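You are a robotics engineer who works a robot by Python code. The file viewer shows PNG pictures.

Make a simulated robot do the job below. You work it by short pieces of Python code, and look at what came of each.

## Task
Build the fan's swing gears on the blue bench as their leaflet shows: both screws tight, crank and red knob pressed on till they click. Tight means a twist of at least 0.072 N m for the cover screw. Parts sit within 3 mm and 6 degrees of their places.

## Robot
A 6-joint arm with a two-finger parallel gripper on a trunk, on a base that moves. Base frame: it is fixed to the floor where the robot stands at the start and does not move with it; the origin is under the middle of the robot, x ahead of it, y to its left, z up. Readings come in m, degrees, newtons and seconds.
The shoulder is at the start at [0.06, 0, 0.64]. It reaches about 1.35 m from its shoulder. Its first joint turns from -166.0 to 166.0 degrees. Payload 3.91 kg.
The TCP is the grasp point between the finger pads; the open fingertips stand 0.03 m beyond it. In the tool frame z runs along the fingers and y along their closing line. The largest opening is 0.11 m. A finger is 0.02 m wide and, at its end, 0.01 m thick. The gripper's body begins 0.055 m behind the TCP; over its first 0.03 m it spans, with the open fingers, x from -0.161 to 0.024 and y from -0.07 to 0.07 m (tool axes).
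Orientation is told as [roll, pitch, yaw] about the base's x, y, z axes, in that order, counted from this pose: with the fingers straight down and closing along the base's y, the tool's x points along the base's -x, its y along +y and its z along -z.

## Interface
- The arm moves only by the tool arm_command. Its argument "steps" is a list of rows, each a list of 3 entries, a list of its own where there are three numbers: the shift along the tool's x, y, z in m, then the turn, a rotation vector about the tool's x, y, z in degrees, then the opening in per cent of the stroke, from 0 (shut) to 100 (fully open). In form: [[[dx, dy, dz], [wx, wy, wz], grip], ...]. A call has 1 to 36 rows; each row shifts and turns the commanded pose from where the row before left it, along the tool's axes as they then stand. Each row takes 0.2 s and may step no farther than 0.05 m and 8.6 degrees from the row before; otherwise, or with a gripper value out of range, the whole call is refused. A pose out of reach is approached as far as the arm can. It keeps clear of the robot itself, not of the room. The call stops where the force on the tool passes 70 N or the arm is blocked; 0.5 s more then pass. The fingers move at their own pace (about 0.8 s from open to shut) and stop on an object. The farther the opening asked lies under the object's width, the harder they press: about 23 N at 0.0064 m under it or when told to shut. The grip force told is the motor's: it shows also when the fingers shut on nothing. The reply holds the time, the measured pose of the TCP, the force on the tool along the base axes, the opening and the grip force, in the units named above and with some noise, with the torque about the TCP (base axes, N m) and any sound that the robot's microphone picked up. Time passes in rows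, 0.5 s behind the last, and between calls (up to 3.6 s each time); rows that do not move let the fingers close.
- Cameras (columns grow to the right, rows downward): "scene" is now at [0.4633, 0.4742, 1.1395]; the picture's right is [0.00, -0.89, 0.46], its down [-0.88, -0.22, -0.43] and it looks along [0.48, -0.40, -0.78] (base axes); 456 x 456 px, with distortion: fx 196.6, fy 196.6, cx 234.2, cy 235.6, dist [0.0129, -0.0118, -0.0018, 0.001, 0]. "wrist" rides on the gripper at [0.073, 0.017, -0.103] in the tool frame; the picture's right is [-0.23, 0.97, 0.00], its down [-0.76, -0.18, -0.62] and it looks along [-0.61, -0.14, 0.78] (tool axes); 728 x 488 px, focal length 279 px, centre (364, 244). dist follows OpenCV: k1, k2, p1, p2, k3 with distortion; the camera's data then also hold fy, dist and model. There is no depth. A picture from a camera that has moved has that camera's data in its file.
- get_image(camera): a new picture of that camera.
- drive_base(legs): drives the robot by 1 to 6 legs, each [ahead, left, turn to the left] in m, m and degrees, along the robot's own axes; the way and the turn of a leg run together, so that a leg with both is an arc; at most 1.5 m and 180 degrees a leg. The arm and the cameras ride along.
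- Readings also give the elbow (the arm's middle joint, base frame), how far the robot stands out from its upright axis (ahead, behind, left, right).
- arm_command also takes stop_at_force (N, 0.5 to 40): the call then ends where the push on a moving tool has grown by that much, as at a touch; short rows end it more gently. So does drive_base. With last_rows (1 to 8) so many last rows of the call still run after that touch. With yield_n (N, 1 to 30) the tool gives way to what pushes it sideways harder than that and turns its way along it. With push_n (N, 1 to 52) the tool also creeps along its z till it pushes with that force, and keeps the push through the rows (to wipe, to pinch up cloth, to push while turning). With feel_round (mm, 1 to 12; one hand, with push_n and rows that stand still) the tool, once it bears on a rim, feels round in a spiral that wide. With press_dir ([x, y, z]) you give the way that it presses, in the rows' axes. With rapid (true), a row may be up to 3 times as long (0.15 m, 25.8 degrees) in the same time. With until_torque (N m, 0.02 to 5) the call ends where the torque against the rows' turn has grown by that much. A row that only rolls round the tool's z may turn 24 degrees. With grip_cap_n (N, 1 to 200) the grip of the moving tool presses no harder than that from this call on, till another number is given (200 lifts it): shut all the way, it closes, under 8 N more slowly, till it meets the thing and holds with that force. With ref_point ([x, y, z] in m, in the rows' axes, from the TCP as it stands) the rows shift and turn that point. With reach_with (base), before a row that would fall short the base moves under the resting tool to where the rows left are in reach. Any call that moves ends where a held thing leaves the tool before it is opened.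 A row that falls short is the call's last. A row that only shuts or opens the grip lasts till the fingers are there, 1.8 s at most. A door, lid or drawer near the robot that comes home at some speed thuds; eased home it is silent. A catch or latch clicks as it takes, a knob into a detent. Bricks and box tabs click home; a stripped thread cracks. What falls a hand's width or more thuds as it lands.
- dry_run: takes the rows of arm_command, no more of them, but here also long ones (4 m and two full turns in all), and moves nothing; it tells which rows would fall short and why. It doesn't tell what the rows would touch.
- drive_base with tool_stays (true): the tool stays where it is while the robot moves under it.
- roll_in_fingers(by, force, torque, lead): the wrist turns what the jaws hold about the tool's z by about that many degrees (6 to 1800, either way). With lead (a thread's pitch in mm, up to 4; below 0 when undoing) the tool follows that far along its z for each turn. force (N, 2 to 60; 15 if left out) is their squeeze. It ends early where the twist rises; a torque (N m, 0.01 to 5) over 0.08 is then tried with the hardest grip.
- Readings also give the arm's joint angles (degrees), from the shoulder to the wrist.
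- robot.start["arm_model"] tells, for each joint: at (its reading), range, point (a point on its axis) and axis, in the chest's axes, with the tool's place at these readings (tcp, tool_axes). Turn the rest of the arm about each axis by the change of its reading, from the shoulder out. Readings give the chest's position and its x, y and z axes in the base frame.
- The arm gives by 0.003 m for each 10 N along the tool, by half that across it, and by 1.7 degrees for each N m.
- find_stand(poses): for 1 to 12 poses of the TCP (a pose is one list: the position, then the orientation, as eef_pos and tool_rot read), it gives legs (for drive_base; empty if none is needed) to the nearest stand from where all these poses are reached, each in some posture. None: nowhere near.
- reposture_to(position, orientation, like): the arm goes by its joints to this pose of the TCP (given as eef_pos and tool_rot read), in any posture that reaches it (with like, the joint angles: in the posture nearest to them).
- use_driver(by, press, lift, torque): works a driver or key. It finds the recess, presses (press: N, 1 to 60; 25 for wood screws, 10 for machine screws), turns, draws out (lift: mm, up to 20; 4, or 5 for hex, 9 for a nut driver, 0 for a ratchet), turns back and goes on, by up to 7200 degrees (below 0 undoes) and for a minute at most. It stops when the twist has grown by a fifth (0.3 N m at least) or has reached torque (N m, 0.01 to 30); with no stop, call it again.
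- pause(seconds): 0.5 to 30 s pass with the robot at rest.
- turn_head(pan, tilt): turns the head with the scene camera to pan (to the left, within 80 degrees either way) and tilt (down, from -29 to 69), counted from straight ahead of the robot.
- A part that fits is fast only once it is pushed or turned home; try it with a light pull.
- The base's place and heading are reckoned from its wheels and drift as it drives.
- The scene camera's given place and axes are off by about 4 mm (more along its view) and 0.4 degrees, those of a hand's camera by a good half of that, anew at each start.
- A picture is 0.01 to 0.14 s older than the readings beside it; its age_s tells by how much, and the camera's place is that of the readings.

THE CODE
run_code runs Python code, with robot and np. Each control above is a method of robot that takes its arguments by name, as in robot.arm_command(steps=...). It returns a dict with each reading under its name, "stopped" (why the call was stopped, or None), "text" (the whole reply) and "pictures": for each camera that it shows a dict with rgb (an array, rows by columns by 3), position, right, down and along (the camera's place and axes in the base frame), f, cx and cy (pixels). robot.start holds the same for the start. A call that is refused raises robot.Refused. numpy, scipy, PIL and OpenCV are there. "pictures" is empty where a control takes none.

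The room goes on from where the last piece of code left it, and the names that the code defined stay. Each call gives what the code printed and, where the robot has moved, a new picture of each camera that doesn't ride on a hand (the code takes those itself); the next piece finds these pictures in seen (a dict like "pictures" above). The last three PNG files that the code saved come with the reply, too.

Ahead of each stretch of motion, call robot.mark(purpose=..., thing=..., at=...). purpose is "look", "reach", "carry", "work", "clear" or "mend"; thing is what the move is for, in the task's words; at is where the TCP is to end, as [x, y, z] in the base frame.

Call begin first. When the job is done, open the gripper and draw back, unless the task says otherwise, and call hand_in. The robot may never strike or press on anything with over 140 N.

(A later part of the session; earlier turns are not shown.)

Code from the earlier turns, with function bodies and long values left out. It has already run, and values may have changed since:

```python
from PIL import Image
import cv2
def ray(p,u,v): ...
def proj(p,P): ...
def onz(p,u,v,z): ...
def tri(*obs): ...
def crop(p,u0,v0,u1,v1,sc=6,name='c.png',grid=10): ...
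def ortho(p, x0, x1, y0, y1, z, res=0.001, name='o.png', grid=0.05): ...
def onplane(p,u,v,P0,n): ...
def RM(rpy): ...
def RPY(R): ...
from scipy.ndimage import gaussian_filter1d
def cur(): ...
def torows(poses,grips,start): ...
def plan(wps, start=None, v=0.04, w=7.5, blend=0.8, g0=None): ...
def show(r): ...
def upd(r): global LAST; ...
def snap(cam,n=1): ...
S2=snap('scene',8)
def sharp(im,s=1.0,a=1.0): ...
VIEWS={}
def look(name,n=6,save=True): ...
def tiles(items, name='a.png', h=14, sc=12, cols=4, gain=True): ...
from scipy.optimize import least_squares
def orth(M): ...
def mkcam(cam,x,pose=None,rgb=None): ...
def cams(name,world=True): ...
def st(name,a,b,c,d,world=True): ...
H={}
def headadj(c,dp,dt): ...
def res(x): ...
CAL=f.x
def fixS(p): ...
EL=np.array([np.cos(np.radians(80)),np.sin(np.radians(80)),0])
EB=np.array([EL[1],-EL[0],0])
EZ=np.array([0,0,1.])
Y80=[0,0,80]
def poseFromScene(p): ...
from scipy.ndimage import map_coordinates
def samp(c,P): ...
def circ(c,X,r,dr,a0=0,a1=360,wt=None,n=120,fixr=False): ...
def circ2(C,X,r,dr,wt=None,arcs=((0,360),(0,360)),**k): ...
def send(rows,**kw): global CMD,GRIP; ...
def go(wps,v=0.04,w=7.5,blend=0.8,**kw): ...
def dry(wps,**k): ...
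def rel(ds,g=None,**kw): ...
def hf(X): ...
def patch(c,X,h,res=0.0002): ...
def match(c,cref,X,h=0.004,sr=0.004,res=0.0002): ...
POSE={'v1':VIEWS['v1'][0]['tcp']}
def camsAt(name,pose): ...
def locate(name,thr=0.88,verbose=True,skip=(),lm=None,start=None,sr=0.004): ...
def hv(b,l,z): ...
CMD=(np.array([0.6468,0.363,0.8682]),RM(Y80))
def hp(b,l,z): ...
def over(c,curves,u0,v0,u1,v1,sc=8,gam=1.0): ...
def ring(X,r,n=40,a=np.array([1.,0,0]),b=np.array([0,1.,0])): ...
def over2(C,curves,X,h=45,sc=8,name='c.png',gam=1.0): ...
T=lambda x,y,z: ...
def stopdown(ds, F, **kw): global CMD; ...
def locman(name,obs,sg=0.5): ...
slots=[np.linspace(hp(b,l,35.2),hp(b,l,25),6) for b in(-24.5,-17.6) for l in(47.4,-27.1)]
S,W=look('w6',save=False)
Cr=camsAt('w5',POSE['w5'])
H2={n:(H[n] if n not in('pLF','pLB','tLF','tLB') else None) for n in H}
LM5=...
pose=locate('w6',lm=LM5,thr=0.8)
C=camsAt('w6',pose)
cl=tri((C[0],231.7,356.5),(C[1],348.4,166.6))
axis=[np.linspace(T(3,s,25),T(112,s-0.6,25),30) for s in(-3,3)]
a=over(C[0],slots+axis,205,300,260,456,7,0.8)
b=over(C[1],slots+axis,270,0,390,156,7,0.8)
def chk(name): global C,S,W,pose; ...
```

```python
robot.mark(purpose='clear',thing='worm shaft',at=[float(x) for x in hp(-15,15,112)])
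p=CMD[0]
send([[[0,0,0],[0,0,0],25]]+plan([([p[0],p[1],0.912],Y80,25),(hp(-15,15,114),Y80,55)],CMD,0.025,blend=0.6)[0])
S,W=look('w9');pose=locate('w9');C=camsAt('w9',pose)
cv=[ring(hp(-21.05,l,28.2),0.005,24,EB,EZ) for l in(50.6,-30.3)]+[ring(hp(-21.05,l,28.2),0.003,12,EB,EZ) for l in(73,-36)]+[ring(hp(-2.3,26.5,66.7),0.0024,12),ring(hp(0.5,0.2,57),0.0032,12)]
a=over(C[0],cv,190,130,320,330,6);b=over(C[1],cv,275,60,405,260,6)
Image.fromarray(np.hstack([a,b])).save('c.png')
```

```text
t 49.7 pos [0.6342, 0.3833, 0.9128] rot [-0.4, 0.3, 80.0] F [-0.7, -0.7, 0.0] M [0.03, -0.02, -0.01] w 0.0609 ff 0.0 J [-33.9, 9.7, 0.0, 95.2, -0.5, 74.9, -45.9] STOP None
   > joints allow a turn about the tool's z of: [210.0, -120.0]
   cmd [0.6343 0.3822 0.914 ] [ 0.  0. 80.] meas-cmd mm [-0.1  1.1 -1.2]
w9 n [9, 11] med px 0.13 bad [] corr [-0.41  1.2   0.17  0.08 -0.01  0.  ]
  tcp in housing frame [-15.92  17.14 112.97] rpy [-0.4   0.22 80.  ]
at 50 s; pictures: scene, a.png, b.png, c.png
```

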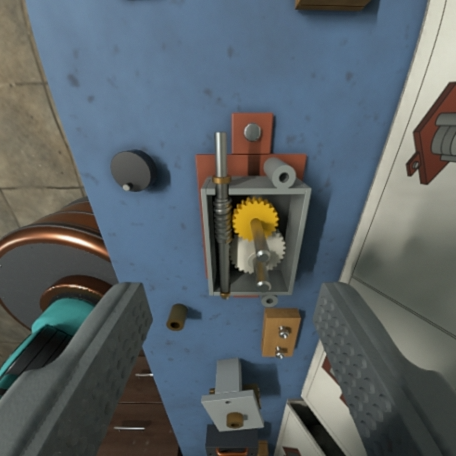

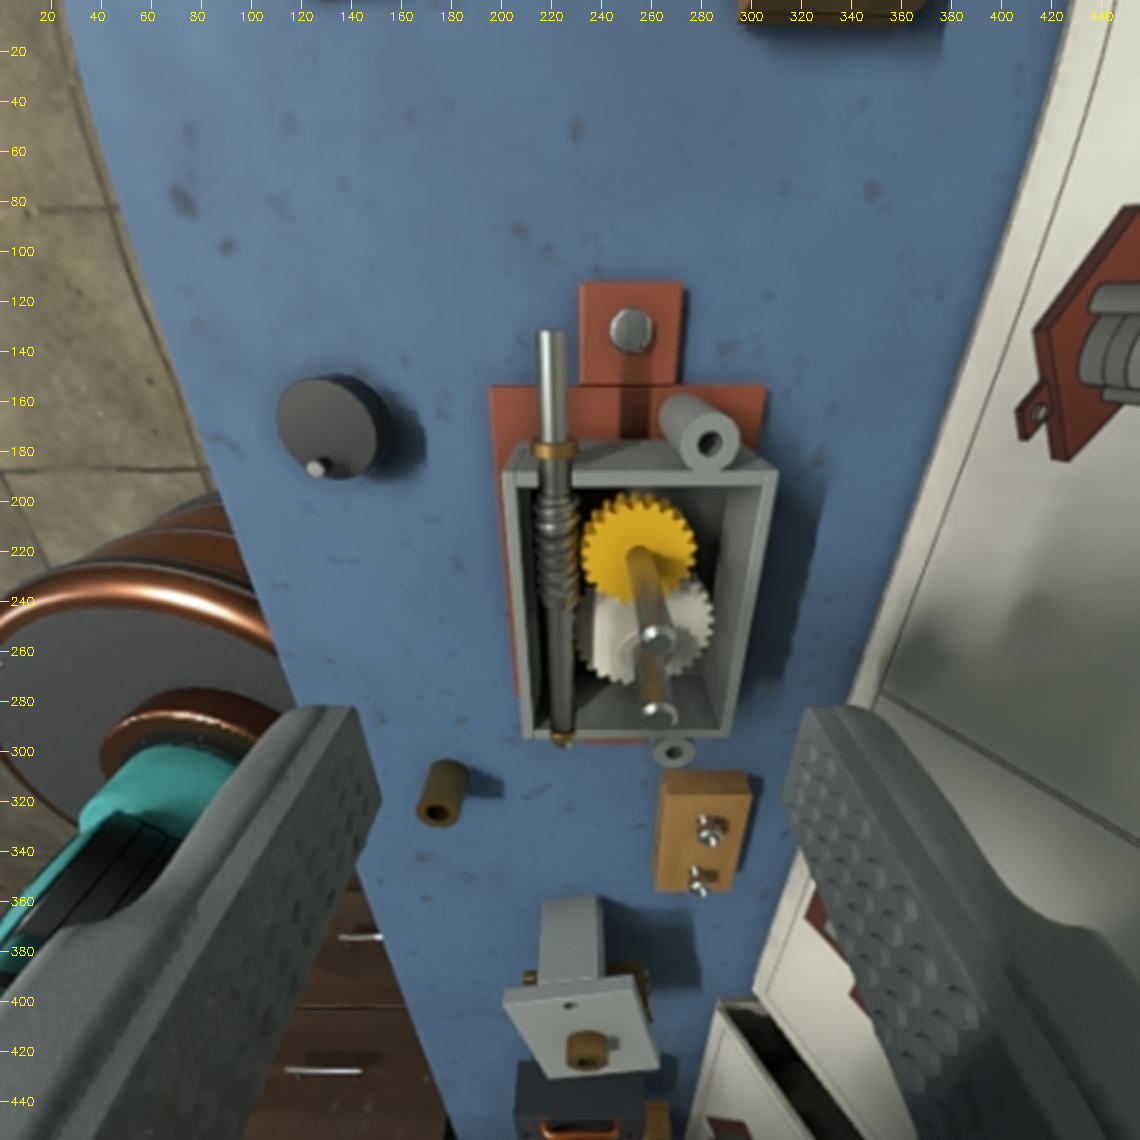

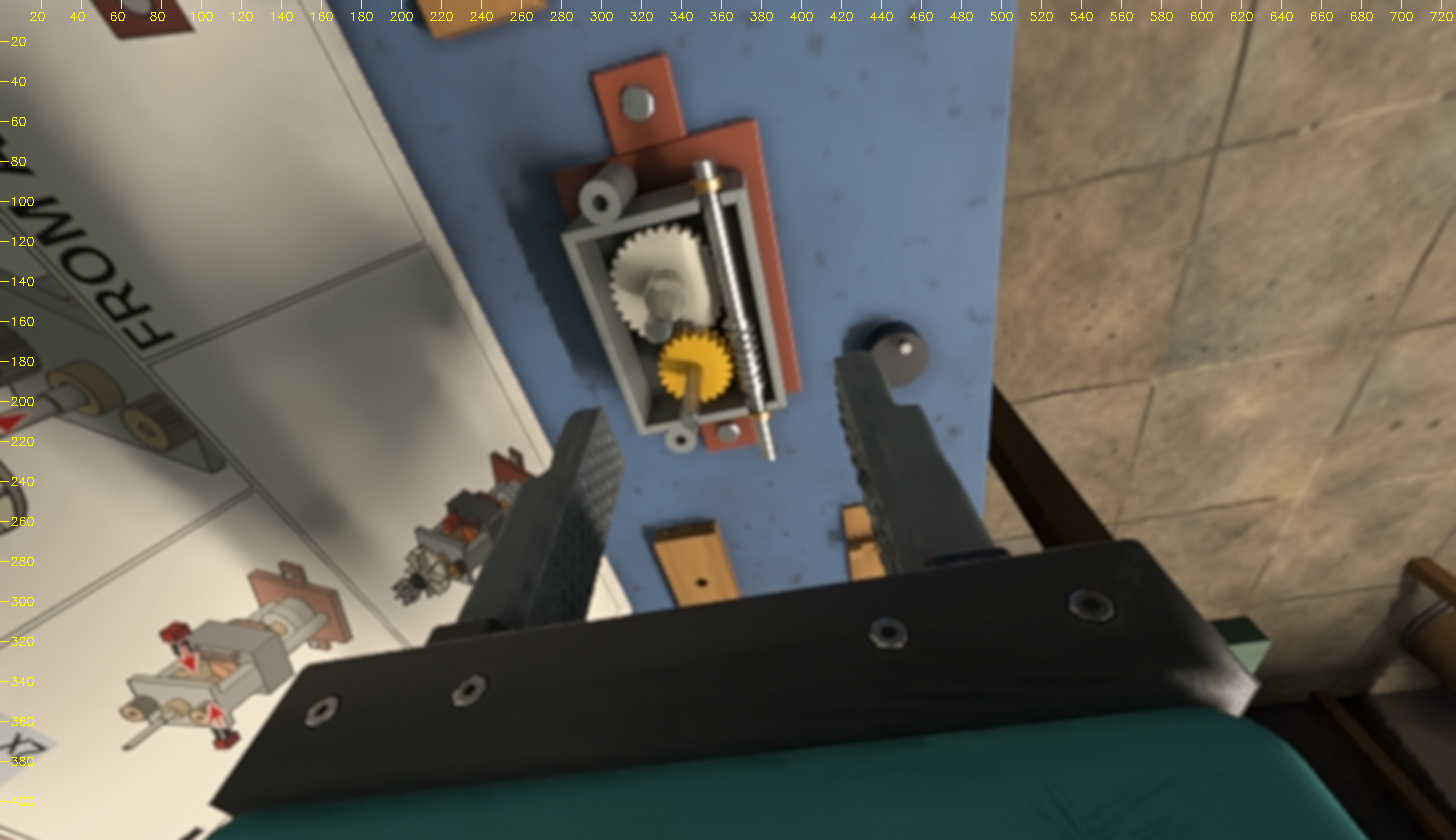

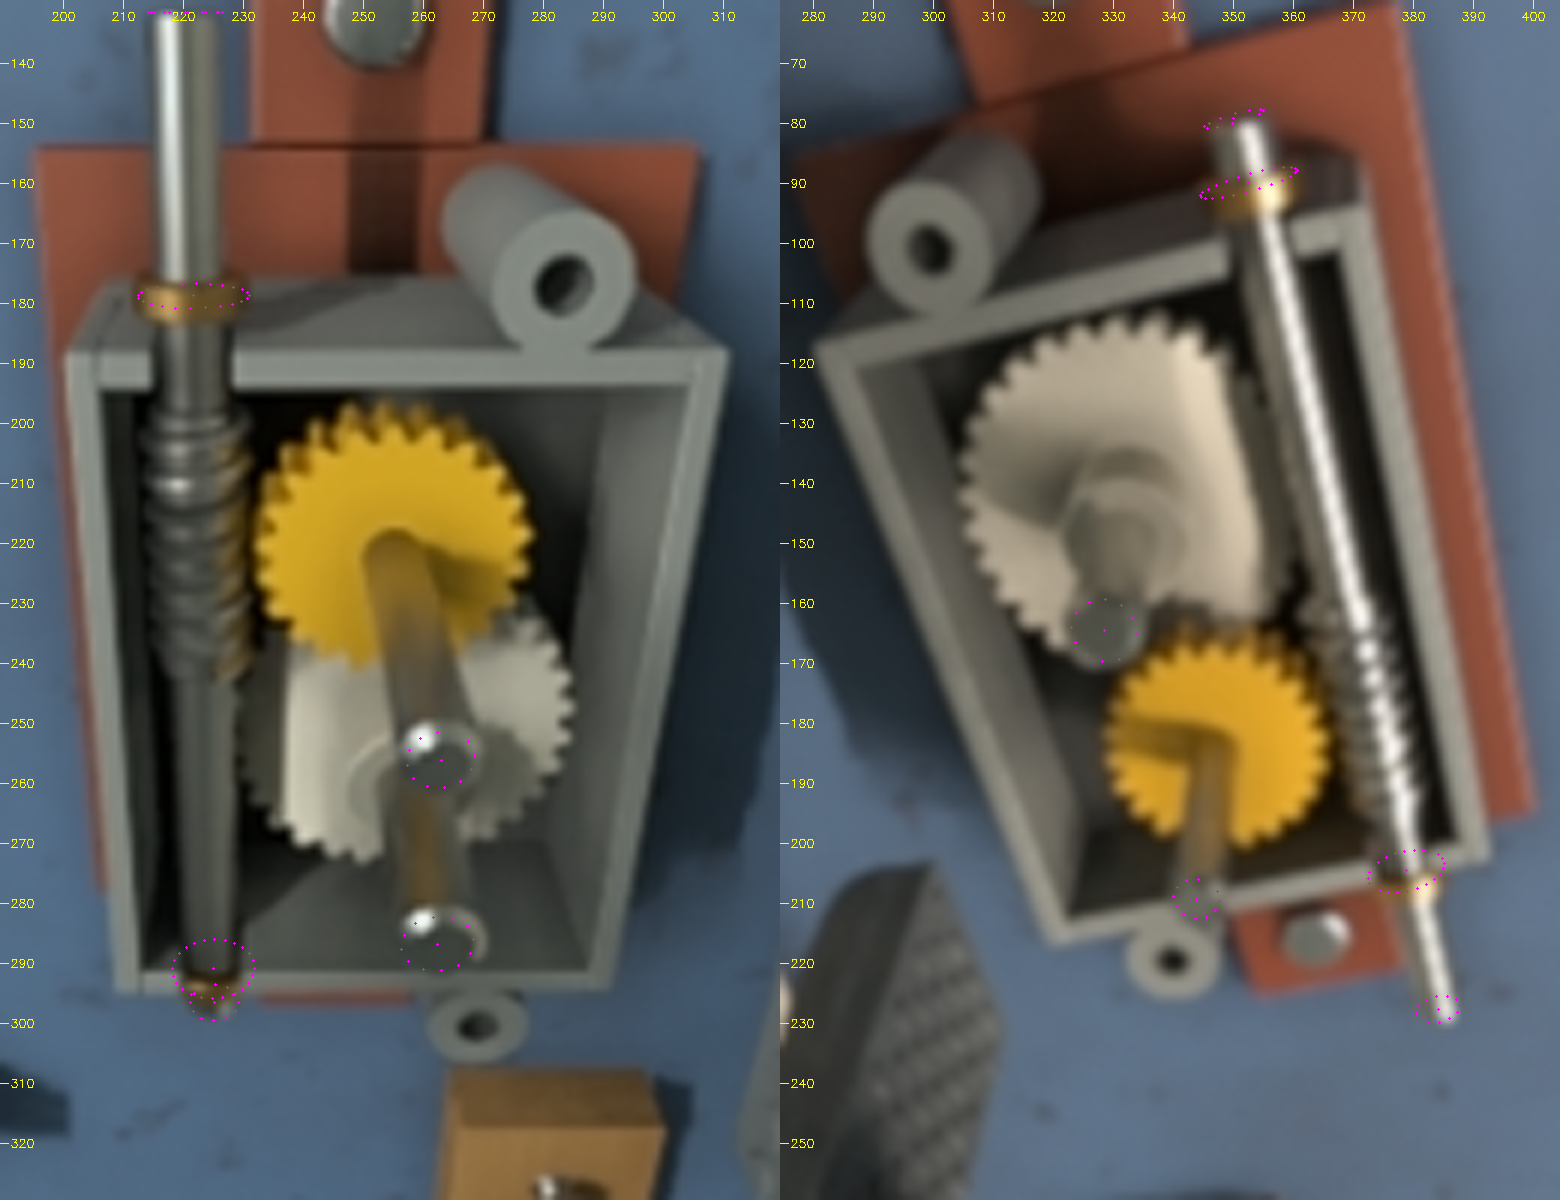

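```python
S2c=fixS(S2);W0c=cams('v0')[1]
for n,a,b in(('big',(209,235.2),(211,217)),('small',(223.3,248.3),(187,211)),('sL',(228.3,270),(163,190)),('corner',(245.3,253),(147.5,206.5))):
    print(n,tri((S2c,*a),(W0c,*b)))
cc=np.array([onz(S2c,u,v,0.803) for u,v in((172.7,226),(201,203),(245.3,253),(226,281))]);print(cc,cc.mean(0))
for i in range(4): d=cc[(i+1)%4]-cc[i];print(np.linalg.norm(d),np.degrees(np.arctan2(d[1],d[0])))
print('rods',tri((S2c,117,128),(W0c,308.5,305)),tri((S2c,136,236),(W0c,281,290)))
cv0=cc.mean(0)
wps=[([0.47,0.12,0.99],[0,0,62],68),([0.42,-0.1,1.01],[0,0,42],68),([0.47,cv0[1],0.98],[0,0,24],68),([cv0[0],cv0[1],0.93],[0,0,24],68),([cv0[0],cv0[1],0.862],[0,0,24],68)]
dry(wps,v=0.045)
```

```text
big (array([ 0.5169, -0.2874,  0.8157]), [0.11, 0.11])
small (array([ 0.4946, -0.2993,  0.8163]), [0.43, 0.43])
sL (array([ 0.4653, -0.3002,  0.8064]), [0.3, 0.3])
corner (array([ 0.4769, -0.3405,  0.8063]), [0.0, 0.0])
[[ 0.5437 -0.2512  0.803 ]
 [ 0.5673 -0.3039  0.803 ]
 [ 0.4769 -0.3433  0.803 ]
 [ 0.453  -0.2925  0.803 ]] [ 0.5102 -0.2977  0.803 ]
0.05782836300321616 -65.88380559435285
0.09862250089423623 -156.46428278907132
0.0561530366366306 115.17430687176922
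0.09965674879354232 24.510456989236587
rods (array([ 0.5673, -0.1849,  0.9309]), [0.89, 0.89]) (array([ 0.5058, -0.174 ,  0.9324]), [0.59, 0.59])
21 rows
every row is in reach
at 50 s; pictures: scene
```

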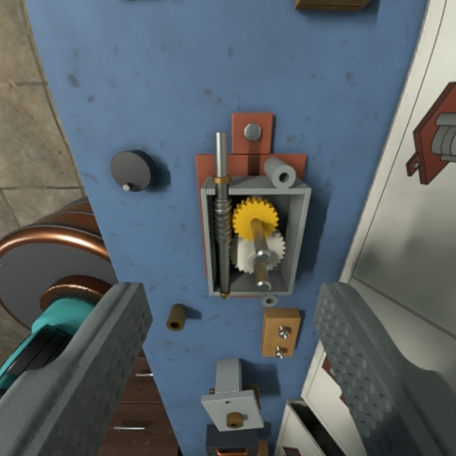

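```python
robot.mark(purpose='reach',thing='green cover',at=[0.510,-0.2965,0.831])
go([([0.56,0.15,1.005],[0,0,62],68),([0.51,-0.2965,1.005],[0,0,26],68),([0.51,-0.2965,0.862],[0,0,24],68)],v=0.042,blend=1.0)
S,W=look('c1');pose=cur();C=cams('c1')
a=ortho(C[0],0.44,0.58,-0.36,-0.23,0.805,0.0002,None,0.02);b=ortho(C[1],0.44,0.58,-0.36,-0.23,0.805,0.0002,None,0.02)
Image.fromarray((255*(np.hstack([a,b])/255.)**0.7).astype('u1')).save('c.png')
```

```text
t 55.4 pos [0.5136, -0.2944, 0.8614] rot [-0.3, 0.0, 24.0] F [-0.4, -0.4, -0.6] M [0.0, -0.04, 0.0] w 0.0748 ff 0.0 J [33.1, -3.2, 0.0, 115.6, -0.1, 67.2, -57.2] STOP None
   > joints allow a turn about the tool's z of: [230.0, -110.0]
   cmd [ 0.51   -0.2965  0.862 ] [ 0.  0. 24.] meas-cmd mm [ 3.6  2.1 -0.6]
at 55 s; pictures: scene, a.png, b.png, c.png
```

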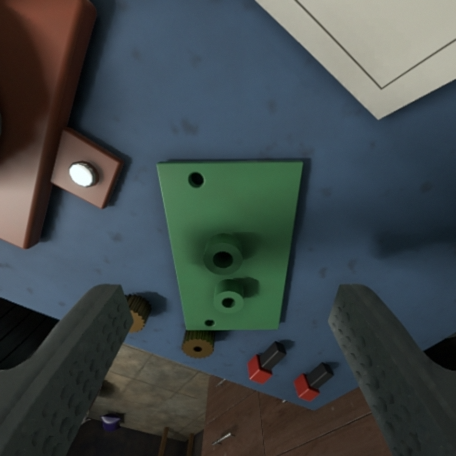

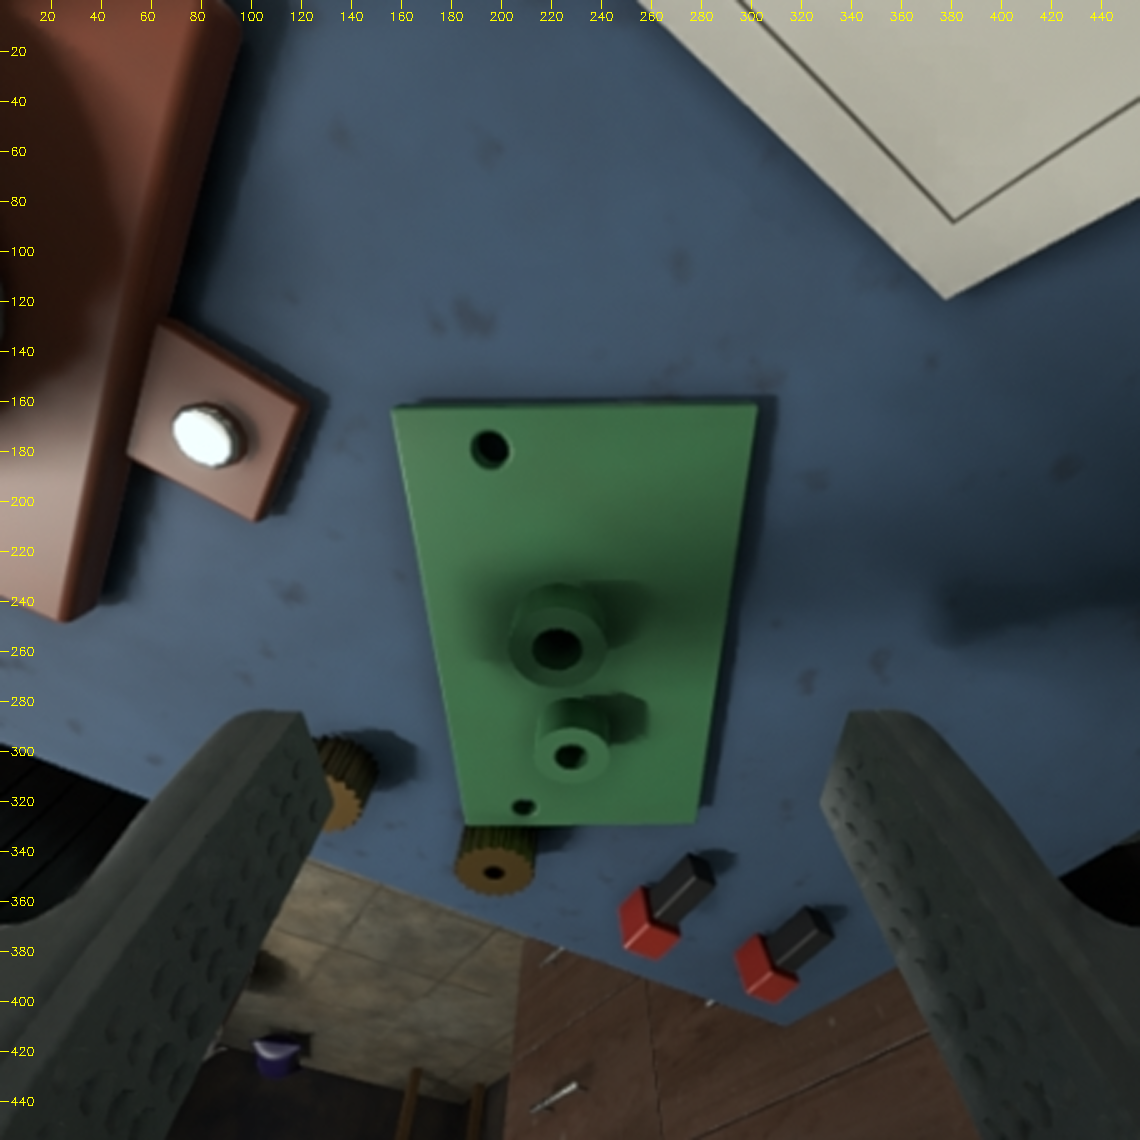

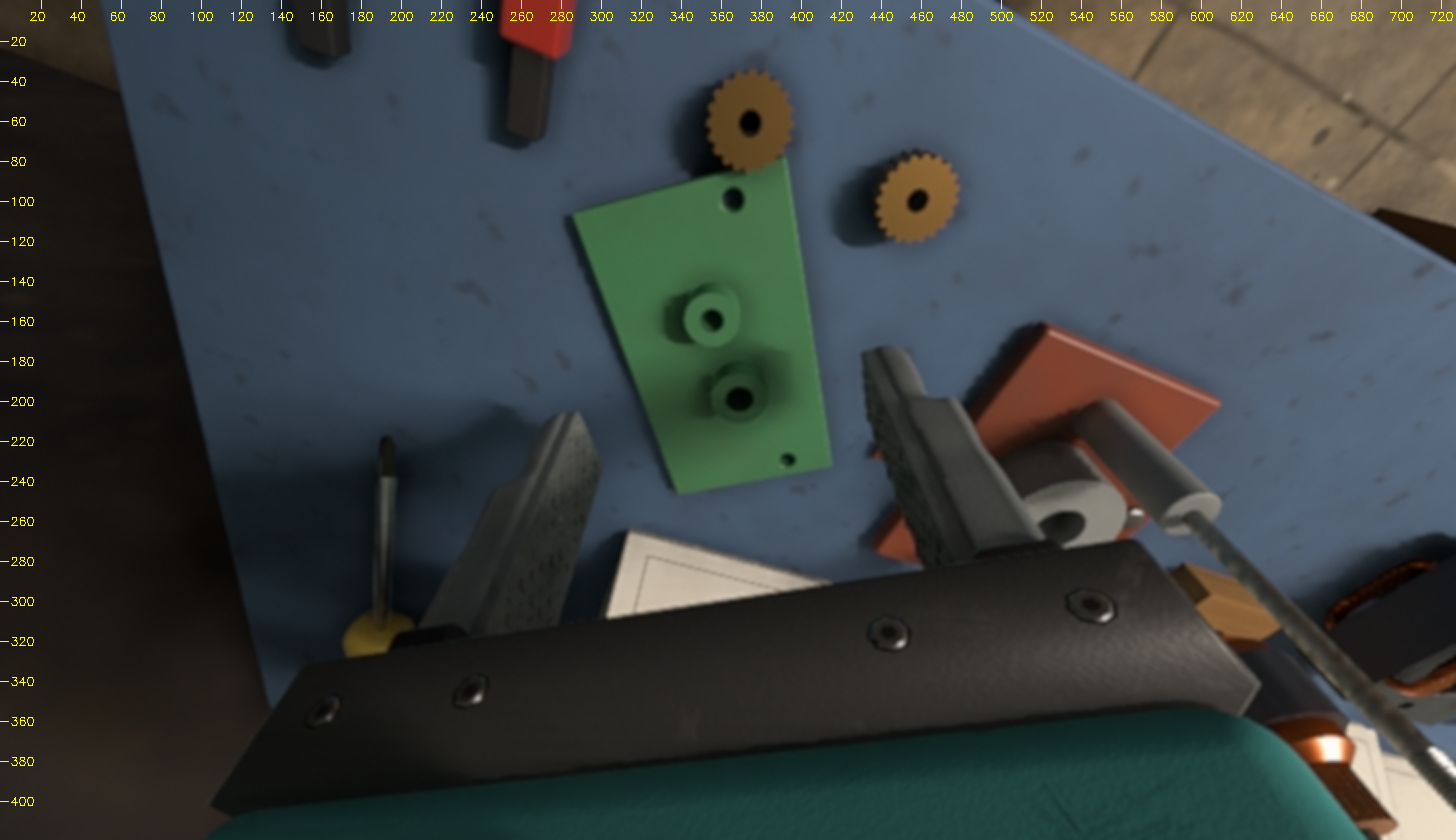

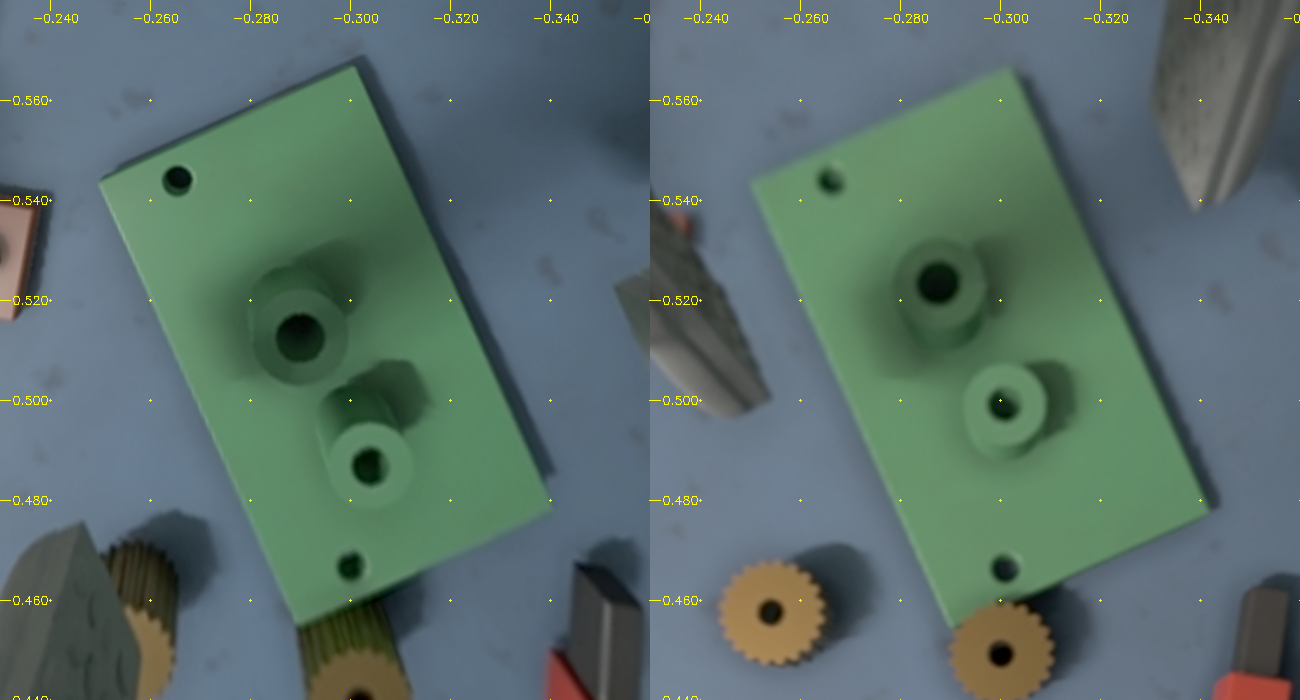

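```python
def edgeoff(c,P,nrm,half=4.0):
    uv=proj(c,P);ts=np.linspace(-half,half,81)
    Q=uv[:,None,:]+ts[None,:,None]*np.array(nrm,float)
    I=np.stack([map_coordinates(c['rgb'][...,k].astype('f4'),[Q[...,1],Q[...,0]],order=3,mode='nearest') for k in range(3)],-1)
    G=np.linalg.norm(gaussian_filter1d(I,3,axis=1,order=1),axis=2);G=(G/(G.max(1,keepdims=True)+0.3)).mean(0)
    return ts[G.argmax()]
HEAD={}
def headfit(name,verbose=True):
    S=VIEWS[name][0];w=S['last']['width'];c=mkcam('scene',CAL,None,S['rgb'])
    a=0.01+CAL[12]*1e-3;y0=w/2+CAL[13]*1e-3;zt=0.03+CAL[14]*1e-3
    dv=[edgeoff(c,np.linspace([-a,s*(y0+0.001),zt],[-a,s*(y0+0.005),zt],12),(0,1)) for s in(1,-1)]
    du=[edgeoff(c,np.linspace([-a+0.0008,s*y0,zt],[-a+0.005,s*y0,zt],12),(1,0),3.5) for s in(1,-1)]
    if verbose: print(name,'w',w,'du',np.round(du,1),'dv',np.round(dv,1))
    return np.mean(du),np.mean(dv)
for k in VIEWS: headfit(k)
```

```text
v0 w 0.1101 du [-3.  -1.1] dv [2.8 1.2]
v1 w 0.0437 du [0.4 0.1] dv [-0.4  0.3]
g1 w 0.0309 du [ 0.9 -0.4] dv [-0.4 -0.8]
g1b w 0.0309 du [ 0.9 -0.4] dv [-0.4 -0.8]
g2 w 0.0239 du [ 2.6 -0.4] dv [-0.5 -0.6]
g3 w 0.0068 du [-0.5 -0.9] dv [-0.4 -0.6]
g4 w 0.0068 du [-0.4 -1. ] dv [-0.4 -0.6]
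g5 w 0.0068 du [-0.4 -1.1] dv [-0.4 -0.3]
g6 w 0.0068 du [-0.4 -1. ] dv [-0.4 -0.3]
g7 w 0.0068 du [-0.4 -1. ] dv [-0.4 -0.5]
g8 w 0.0245 du [ 0.8 -0.2] dv [-0.3 -0.4]
y1 w 0.0219 du [ 1.2 -0.6] dv [-0.5 -0.2]
y2 w 0.0047 du [ 1.3 -0.7] dv [-0.5 -0.3]
y3 w 0.0047 du [ 1.3 -0.7] dv [-0.5 -0.3]
y4 w 0.0047 du [ 1.3 -0.8] dv [-0.5 -0.3]
y5 w 0.0218 du [ 1.8 -0.5] dv [-0.2 -0.2]
w1 w 0.0218 du [ 1.1 -0.6] dv [-0.4  0.1]
w2 w 0.0218 du [ 1.4 -0.6] dv [-0.4 -0.8]
w3 w 0.005 du [ 1.2 -1.1] dv [-0.5  0. ]
w4 w 0.005 du [ 1.6 -1.1] dv [-0.7 -0.8]
w5 w 0.005 du [ 1.6 -1.1] dv [-0.6  0.3]
w6 w 0.005 du [ 1.6 -1.1] dv [-0.5  0.2]
w7 w 0.005 du [-0.2 -1.1] dv [-0.6 -0.5]
w8 w 0.005 du [-0.3 -1.1] dv [-0.6 -0.5]
w9 w 0.0609 du [0.3 0.3] dv [-0.3  0.2]
c1 w 0.0748 du [-2.4 -1.5] dv [2.1 1.3]
at 55 s; pictures: none, as the robot has not moved
```

```python
def sethead(name,du=None,dv=None):
    a,b=headfit(name);w=VIEWS[name][0]['last']['width']
    du=a-0.2 if du is None else du;dv=b+(0.1 if w>0.04 else 0.4) if dv is None else dv
    c=mkcam('scene',CAL);P=np.array([-0.0096,0,0.03]);u0=proj(c,P)
    J=np.array([proj(headadj(c,1,0),P)-u0,proj(headadj(c,0,1),P)-u0]).T
    HEAD[name]=np.linalg.solve(J,[du,dv]);print('  head adj',HEAD[name])
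def xf(c,pose):
    if pose is None: return c
    c=dict(c);c['position']=pose[0]+pose[1]@c['position']
    for k in('right','down','along'):c[k]=pose[1]@c[k]
    return c
def camsAt(name,pose):
    S,W=VIEWS[name];return xf(headadj(mkcam('scene',CAL,None,S['rgb']),*HEAD.get(name,(0,0))),pose),mkcam('wrist',CAL,pose,W['rgb'])
def cams(name,world=True): return camsAt(name,VIEWS[name][0]['tcp'] if world else None)
sethead('v0');sethead('c1')
Ct=cams('c1',False)
CV={}
for n,q,r_ in(('big',(222.3,259.3,369.5,199),0.0045),('small',(227.6,302,355.7,159.5),0.0035),('sR',(195.3,179.5,393.5,229.5),0.003),('sL',(208.8,322.3,366,99),0.003),('nut',(197,348.5,374.5,61),0.0023)):
    X,e=st('c1',*q,False);o=circ2(Ct,X,r_,0.001,wt=(-1,-1,-1));print(n,X*1e3,e,'|',o[0]*1e3,o[1:]);CV[n]=o[0]
for n,q in dict(cRB=(156,162.3,415.7,232.2),cRF=(302.3,161,337.7,246.7),cLF=(277.5,328.7,285.5,106.7),cLB=(185.5,329.3,392,78)).items():
    X,e=st('c1',*q,False);print(n,X*1e3,e);CV[n]=X
print('leaflet corner',st('c1',378,119.5,313.5,264.3,False))
# bench height from its specks
for X0 in([-0.035,-0.055],[0.01,-0.055],[0.015,-0.05]):
    best=[]
    for z in np.arange(0.056,0.065,0.00025):
        A=[patch(c,np.array(X0+[z]),0.012,0.0004).mean(2) for c in Ct];A=[cv2.GaussianBlur(a,(0,0),1.2)-cv2.GaussianBlur(a,(0,0),5) for a in A]
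        best.append((np.corrcoef(A[0].ravel(),A[1].ravel())[0,1],z))
    print(X0,max(best))
tiles([(c,*proj(c,CV[n]),n) for c in Ct for n in('big','small','sR','sL','cRB','cRF','cLF','cLB')],'c.png')
```

```text
v0 w 0.1101 du [-3.  -1.1] dv [2.8 1.2]
  head adj [ 0.28   -0.2428]
c1 w 0.0748 du [-2.4 -1.5] dv [2.1 1.3]
  head adj [ 0.2689 -0.208 ]
big [-7.2231  3.4639 48.5405] [0.06, 0.06] | [-7.2593  3.3664 48.3219] ([0.03, 0.03], [np.float64(4.42), np.float64(4.1)], [120, 120])
small [18.9533  1.4283 48.7096] [0.06, 0.06] | [18.8357  1.2644 48.3514] ([0.01, 0.01], [np.float64(3.35), np.float64(3.13)], [120, 120])
sR [-39.9848  13.84    57.5149] [0.01, 0.01] | [-39.9172  13.7945  57.4851] ([0.02, 0.02], [np.float64(3.06), np.float64(2.55)], [120, 120])
sL [45.7256 13.5363 58.0062] [0.08, 0.08] | [45.5875 13.5025 57.7807] ([0.08, 0.08], [np.float64(2.8), np.float64(2.76)], [120, 120])
nut [61.64   21.1474 51.7241] [0.04, 0.04] | [61.5658 21.0954 51.4976] ([0.1, 0.1], [np.float64(2.53), np.float64(2.5)], [120, 120])
cRB [-46.4524  28.8364  58.2602] [0.08, 0.08]
cRF [-46.7563 -28.9605  58.4939] [0.37, 0.37]
cLF [ 51.8418 -28.908   58.1291] [0.04, 0.04]
cLB [52.0209 28.3771 57.9331] [0.14, 0.14]
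leaflet corner (array([-0.0607, -0.0537,  0.0594]), [0.27, 0.27])
[-0.035, -0.055] (np.float64(0.046695129982087524), np.float64(0.06375))
[0.01, -0.055] (np.float64(0.6212242481186677), np.float64(0.063))
[0.015, -0.05] (np.float64(0.7935336764111449), np.float64(0.0635))
at 55 s; pictures: c.png
```

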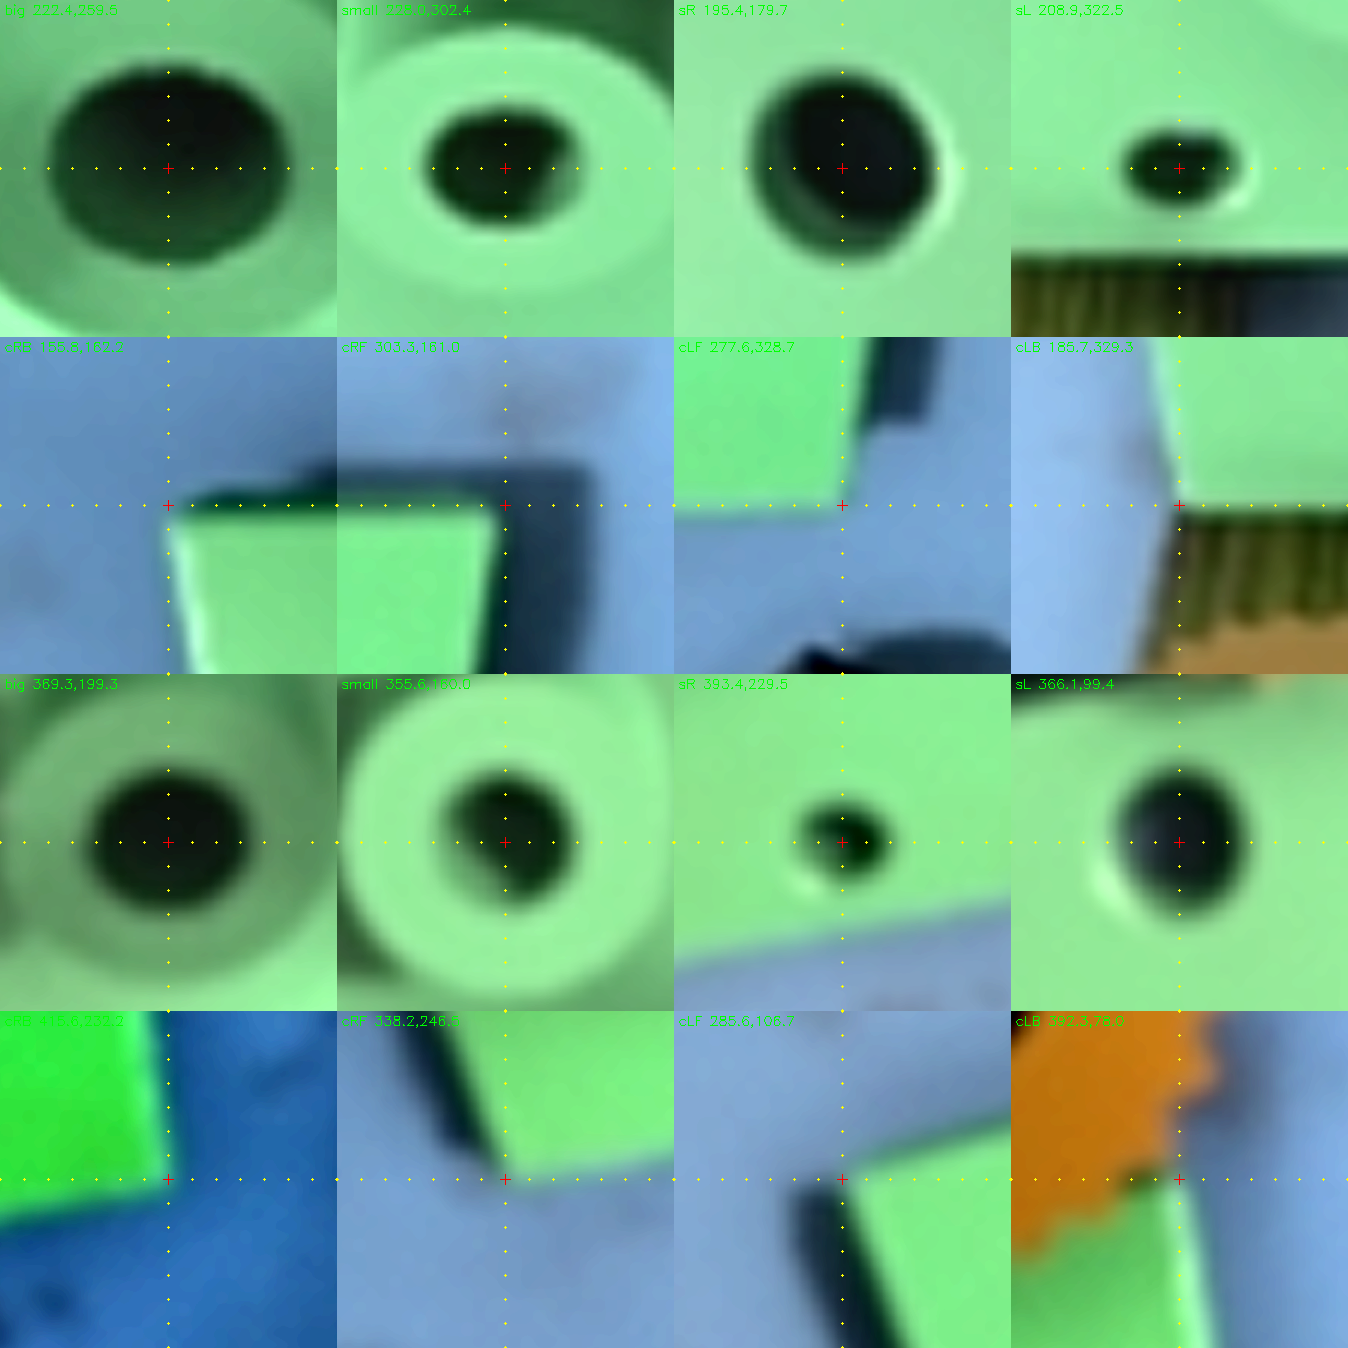

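```python
R=CMD[1]
send([[[0.0015,-0.0001,0.008],[0,0,0],64],[[0.0012,0,0.012],[0,0,0],64],[[0,0,0.007],[0,0,0],64],[[0,0,0.0035],[0,0,0],64]],stop_at_force=4)
S,W=look('c2',save=False);sethead('c2');Ct=cams('c2',False)
def covermeas(C,guess):
    out={}
    for n,r_ in(('big',0.0043),('small',0.0033),('sR',0.0028),('sL',0.0028)):
        o=circ2(C,guess[n],r_,0.0018,wt=(-1,-1,-1));o=circ2(C,o[0],r_,0.0009,wt=(-1,-1,-1));out[n]=o[0];print(n,(o[0]*1e3).round(2),o[1:])
    return out
CV2=covermeas(Ct,{n:X-[0.0027,0,0.0305] for n,X in CV.items()})
```

```text
t 57.1 pos [0.5104, -0.2981, 0.8323] rot [-0.2, 0.0, 24.0] F [1.0, 0.0, -0.4] M [0.0, 0.0, -0.02] w 0.0709 ff 0.1 J [33.4, -2.2, 0.0, 117.9, -0.1, 64.0, -57.5] STOP None
   > joints allow a turn about the tool's z of: [230.0, -110.0]
   cmd [ 0.5076 -0.2977  0.8315] [ 0.  0. 24.] meas-cmd mm [ 2.8 -0.4  0.8]
c2 w 0.0709 du [-1.7 -1.3] dv [-3.4  1. ]
  head adj [0.2132 0.1287]
big [-9.86  3.9  17.3 ] ([0.02, 0.02], [np.float64(4.45), np.float64(4.13)], [120, 120])
small [16.11  1.81 17.26] ([0.07, 0.07], [np.float64(3.32), np.float64(3.2)], [120, 120])
sR [-42.33  14.23  26.36] ([0.05, 0.05], [np.float64(3.12), np.float64(2.57)], [120, 120])
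sL [42.65 13.98 26.39] ([0.01, 0.01], [np.float64(2.86), np.float64(2.83)], [120, 120])
at 57 s; pictures: scene
```

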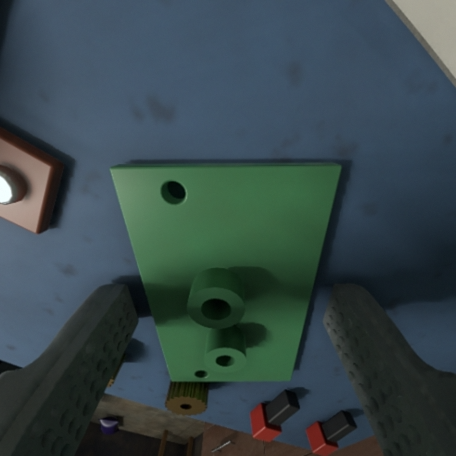

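```python
HEAD['c2']=HEAD['c1']
send([[[0,0.0003,0],[0,0,0],64],[[0,0,0],[0,0,0],0]])
robot.mark(purpose='carry',thing='green cover',at=[float(x) for x in hp(-3.3,10,66)])
rel([[0,0,4],[0,0,10],[0,0,14]])
S,W=look('c3');sethead('c3');Ct=cams('c3',False)
CV3=covermeas(Ct,CV2)
```

```text
t 58.2 pos [0.5101, -0.2977, 0.8323] rot [-0.2, 0.0, 24.0] F [2.5, 1.3, 1.2] M [0.01, -0.02, -0.01] w 0.0561 ff 23.4 J [33.5, -2.3, 0.0, 118.0, 0.0, 64.0, -57.5] STOP None
   > joints allow a turn about the tool's z of: [230.0, -110.0]
   cmd [ 0.5075 -0.2974  0.8315] [ 0.  0. 24.] meas-cmd mm [ 2.6 -0.3  0.8]
t 59.3 pos [0.5107, -0.2966, 0.8612] rot [-0.1, 0.1, 24.1] F [0.4, 0.0, 0.1] M [-0.02, 0.0, -0.01] w 0.0561 ff 22.9 J [33.4, -3.3, 0.0, 115.8, -0.1, 67.3, -57.5] STOP None
   > joints allow a turn about the tool's z of: [230.0, -110.0]
   cmd [ 0.5075 -0.2974  0.8595] [ 0.  0. 24.] meas-cmd mm [3.2 0.8 1.7]
c3 w 0.0561 du [2.9 1.2] dv [1.9 1. ]
  head adj [-0.2345 -0.181 ]
big [-10.11   4.03  17.29] ([0.66, 0.66], [np.float64(4.46), np.float64(4.17)], [87, 120])
small [15.96  1.94 17.32] ([0.69, 0.69], [np.float64(3.35), np.float64(3.22)], [120, 120])
sR [-42.83  14.49  26.13] ([0.65, 0.65], [np.float64(3.21), np.float64(2.5)], [120, 120])
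sL [42.62 14.3  26.67] ([0.58, 0.58], [np.float64(2.92), np.float64(3.05)], [120, 120])
at 59 s; pictures: scene, a.png, b.png
```

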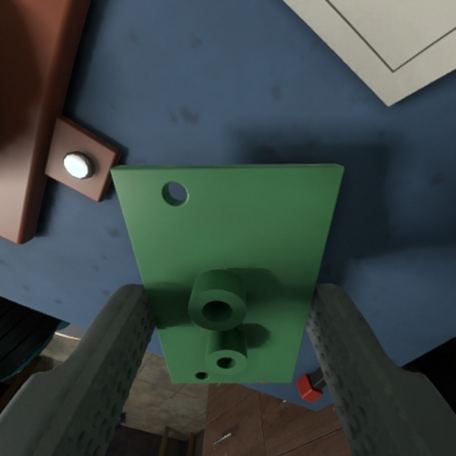

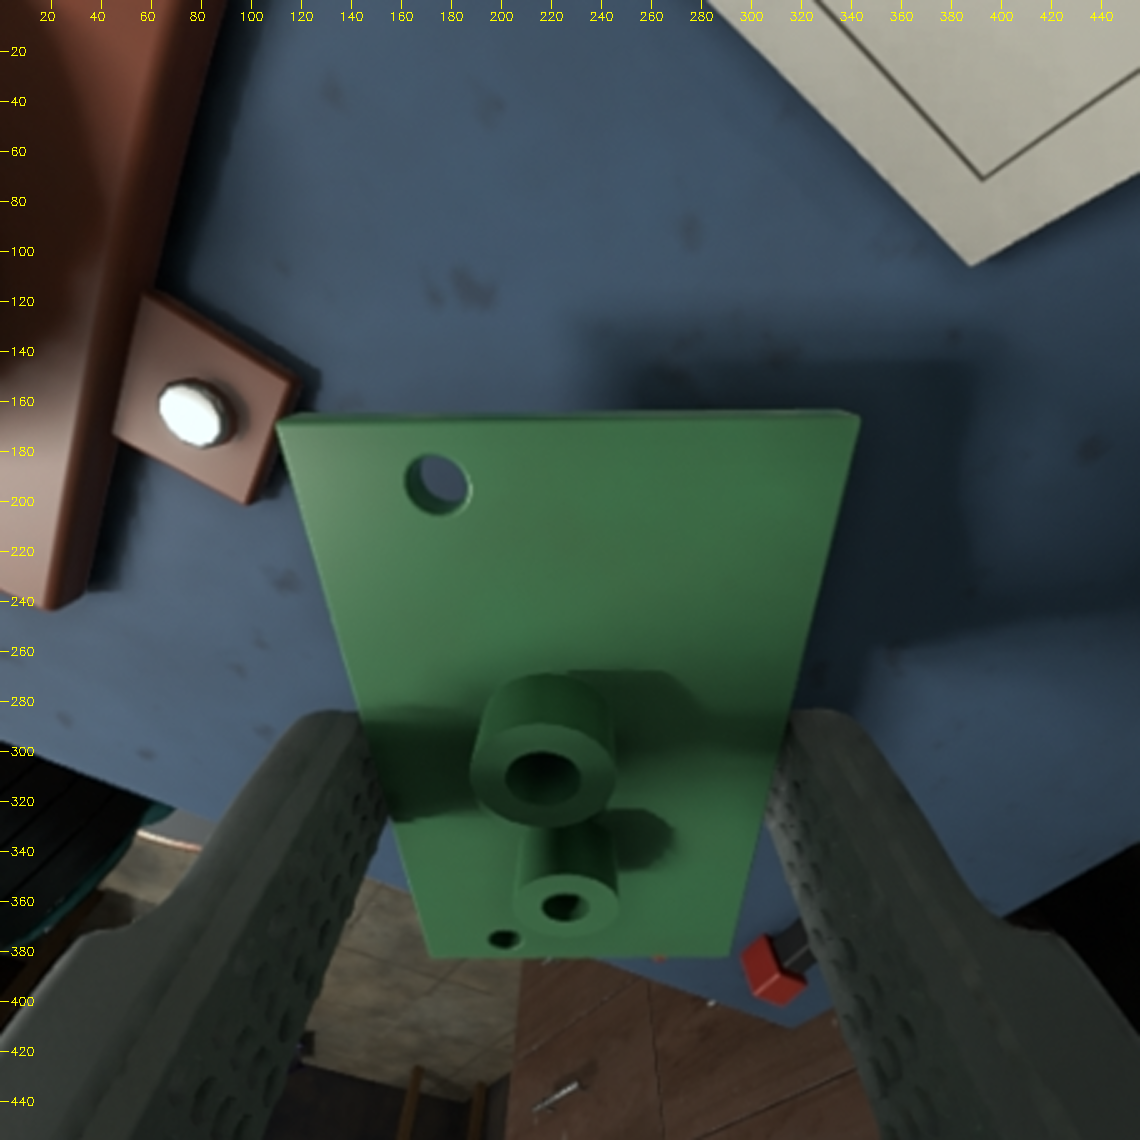

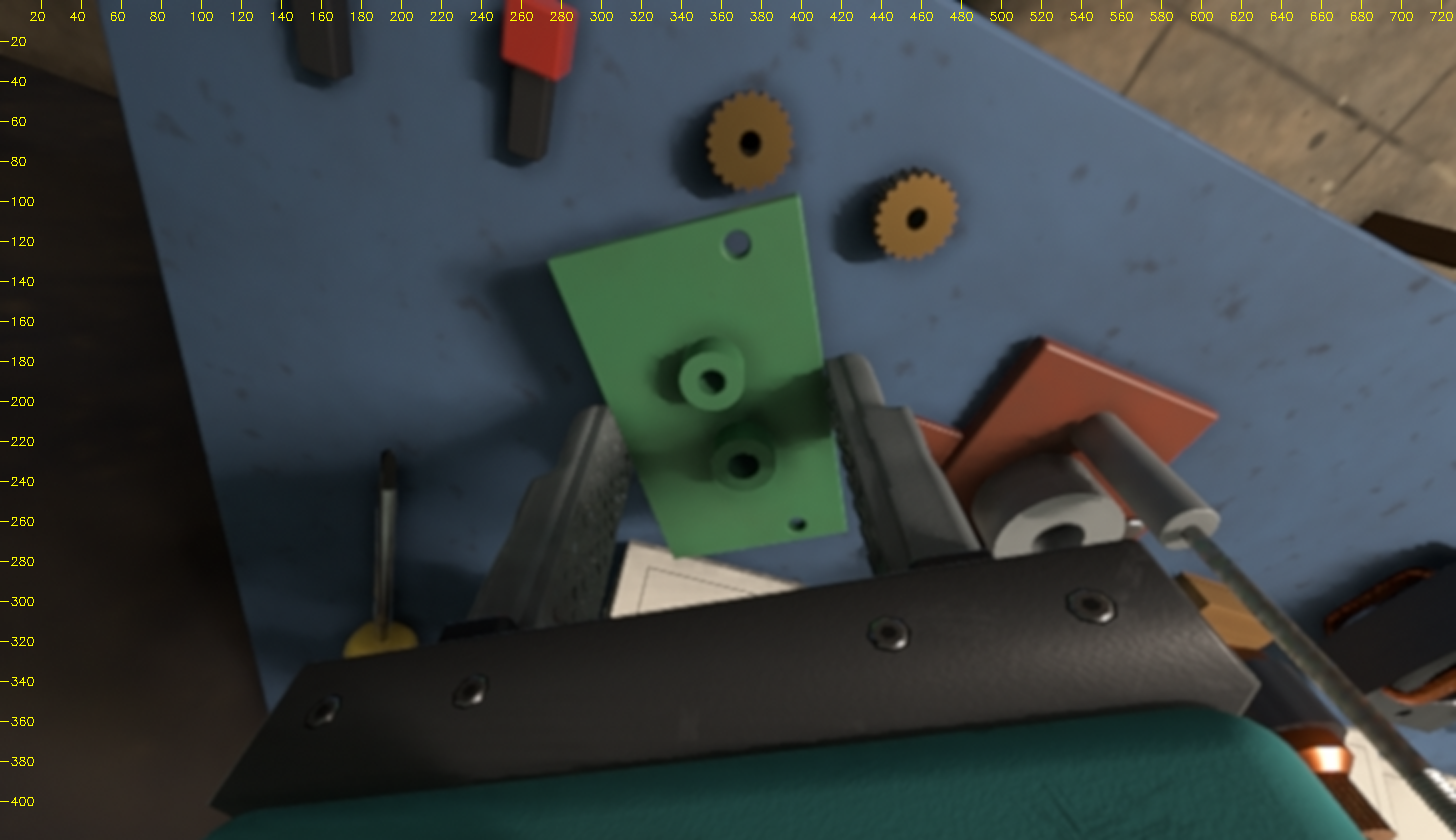

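```python
HEAD['c3']=HEAD['c1'];Ct3=cams('c3',False);CV3=covermeas(Ct3,CV2)
YM=[0,0,-100];p=CMD[0]
wps=[([p[0],p[1],1.015],[0,0,20],0),([0.56,0.1,1.015],[0,0,-52],0),(hp(-3.6,10,140),YM,0),(hp(-3.6,10,106),YM,0)]
dry(wps,v=0.036,w=6.5)
go(wps,v=0.036,w=6.5,blend=0.9)
S,W=look('c4')
def headFromRef(name,ref,pts,h=0.004):
    c=mkcam('scene',CAL,None,VIEWS[name][0]['rgb']);cr=cams(ref,False)[0];obs=[]
    for X in pts:
        Y,sc=match(c,cr,X,h=h,sr=0.002)
        if sc>0.6: obs.append((X,proj(c,Y)))
    f=least_squares(lambda x:np.concatenate([proj(headadj(c,*x),X)-uv for X,uv in obs]),[0,0],loss='soft_l1',f_scale=0.3)
    HEAD[name]=f.x;print('head',f.x,len(obs),f.fun.round(1))
headFromRef('c4','c3',list(CV3.values()),0.006);headfit('c4')
CV4=covermeas(cams('c4',False),CV3)
```

```text
big [-10.16   3.37  17.47] ([0.03, 0.03], [np.float64(4.46), np.float64(4.18)], [87, 120])
small [15.91  1.27 17.49] ([0.06, 0.06], [np.float64(3.35), np.float64(3.23)], [120, 120])
sR [-42.91  13.84  26.7 ] ([0.06, 0.06], [np.float64(3.23), np.float64(2.58)], [120, 120])
sL [42.65 13.62 26.96] ([0.1, 0.1], [np.float64(2.92), np.float64(3.06)], [120, 120])
26 rows
every row is in reach
t 65.7 pos [0.6446, 0.3783, 0.9046] rot [0.0, -0.1, -99.6] F [0.2, -0.3, -0.8] M [0.01, 0.01, 0.0] w 0.0561 ff 22.5 J [-32.9, 10.5, 0.0, 95.0, -0.1, 74.3, 132.5] STOP None
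   > joints allow a turn about the tool's z of: [40.0, -300.0]
   cmd [0.6447 0.3753 0.906 ] [   0.    0. -100.] meas-cmd mm [-0.1  3.  -1.4]
Traceback (most recent call last):
  File "code51", line 15, in <module>
    headFromRef('c4','c3',list(CV3.values()),0.006);headfit('c4')
    ~~~~~~~~~~~^^^^^^^^^^^^^^^^^^^^^^^^^^^^^^^^^^^^
  File "code51", line 13, in headFromRef
    f=least_squares(lambda x:np.concatenate([proj(headadj(c,*x),X)-uv for X,uv in obs]),[0,0],loss='soft_l1',f_scale=0.3)
  File "code51", line 13, in <lambda>
    f=least_squares(lambda x:np.concatenate([proj(headadj(c,*x),X)-uv for X,uv in obs]),[0,0],loss='soft_l1',f_scale=0.3)
                             ~~~~~~~~~~~~~~^^^^^^^^^^^^^^^^^^^^^^^^^^^^^^^^^^^^^^^^^^^^
ValueError: need at least one array to concatenate
at 66 s; pictures: scene, a.png, b.png
```

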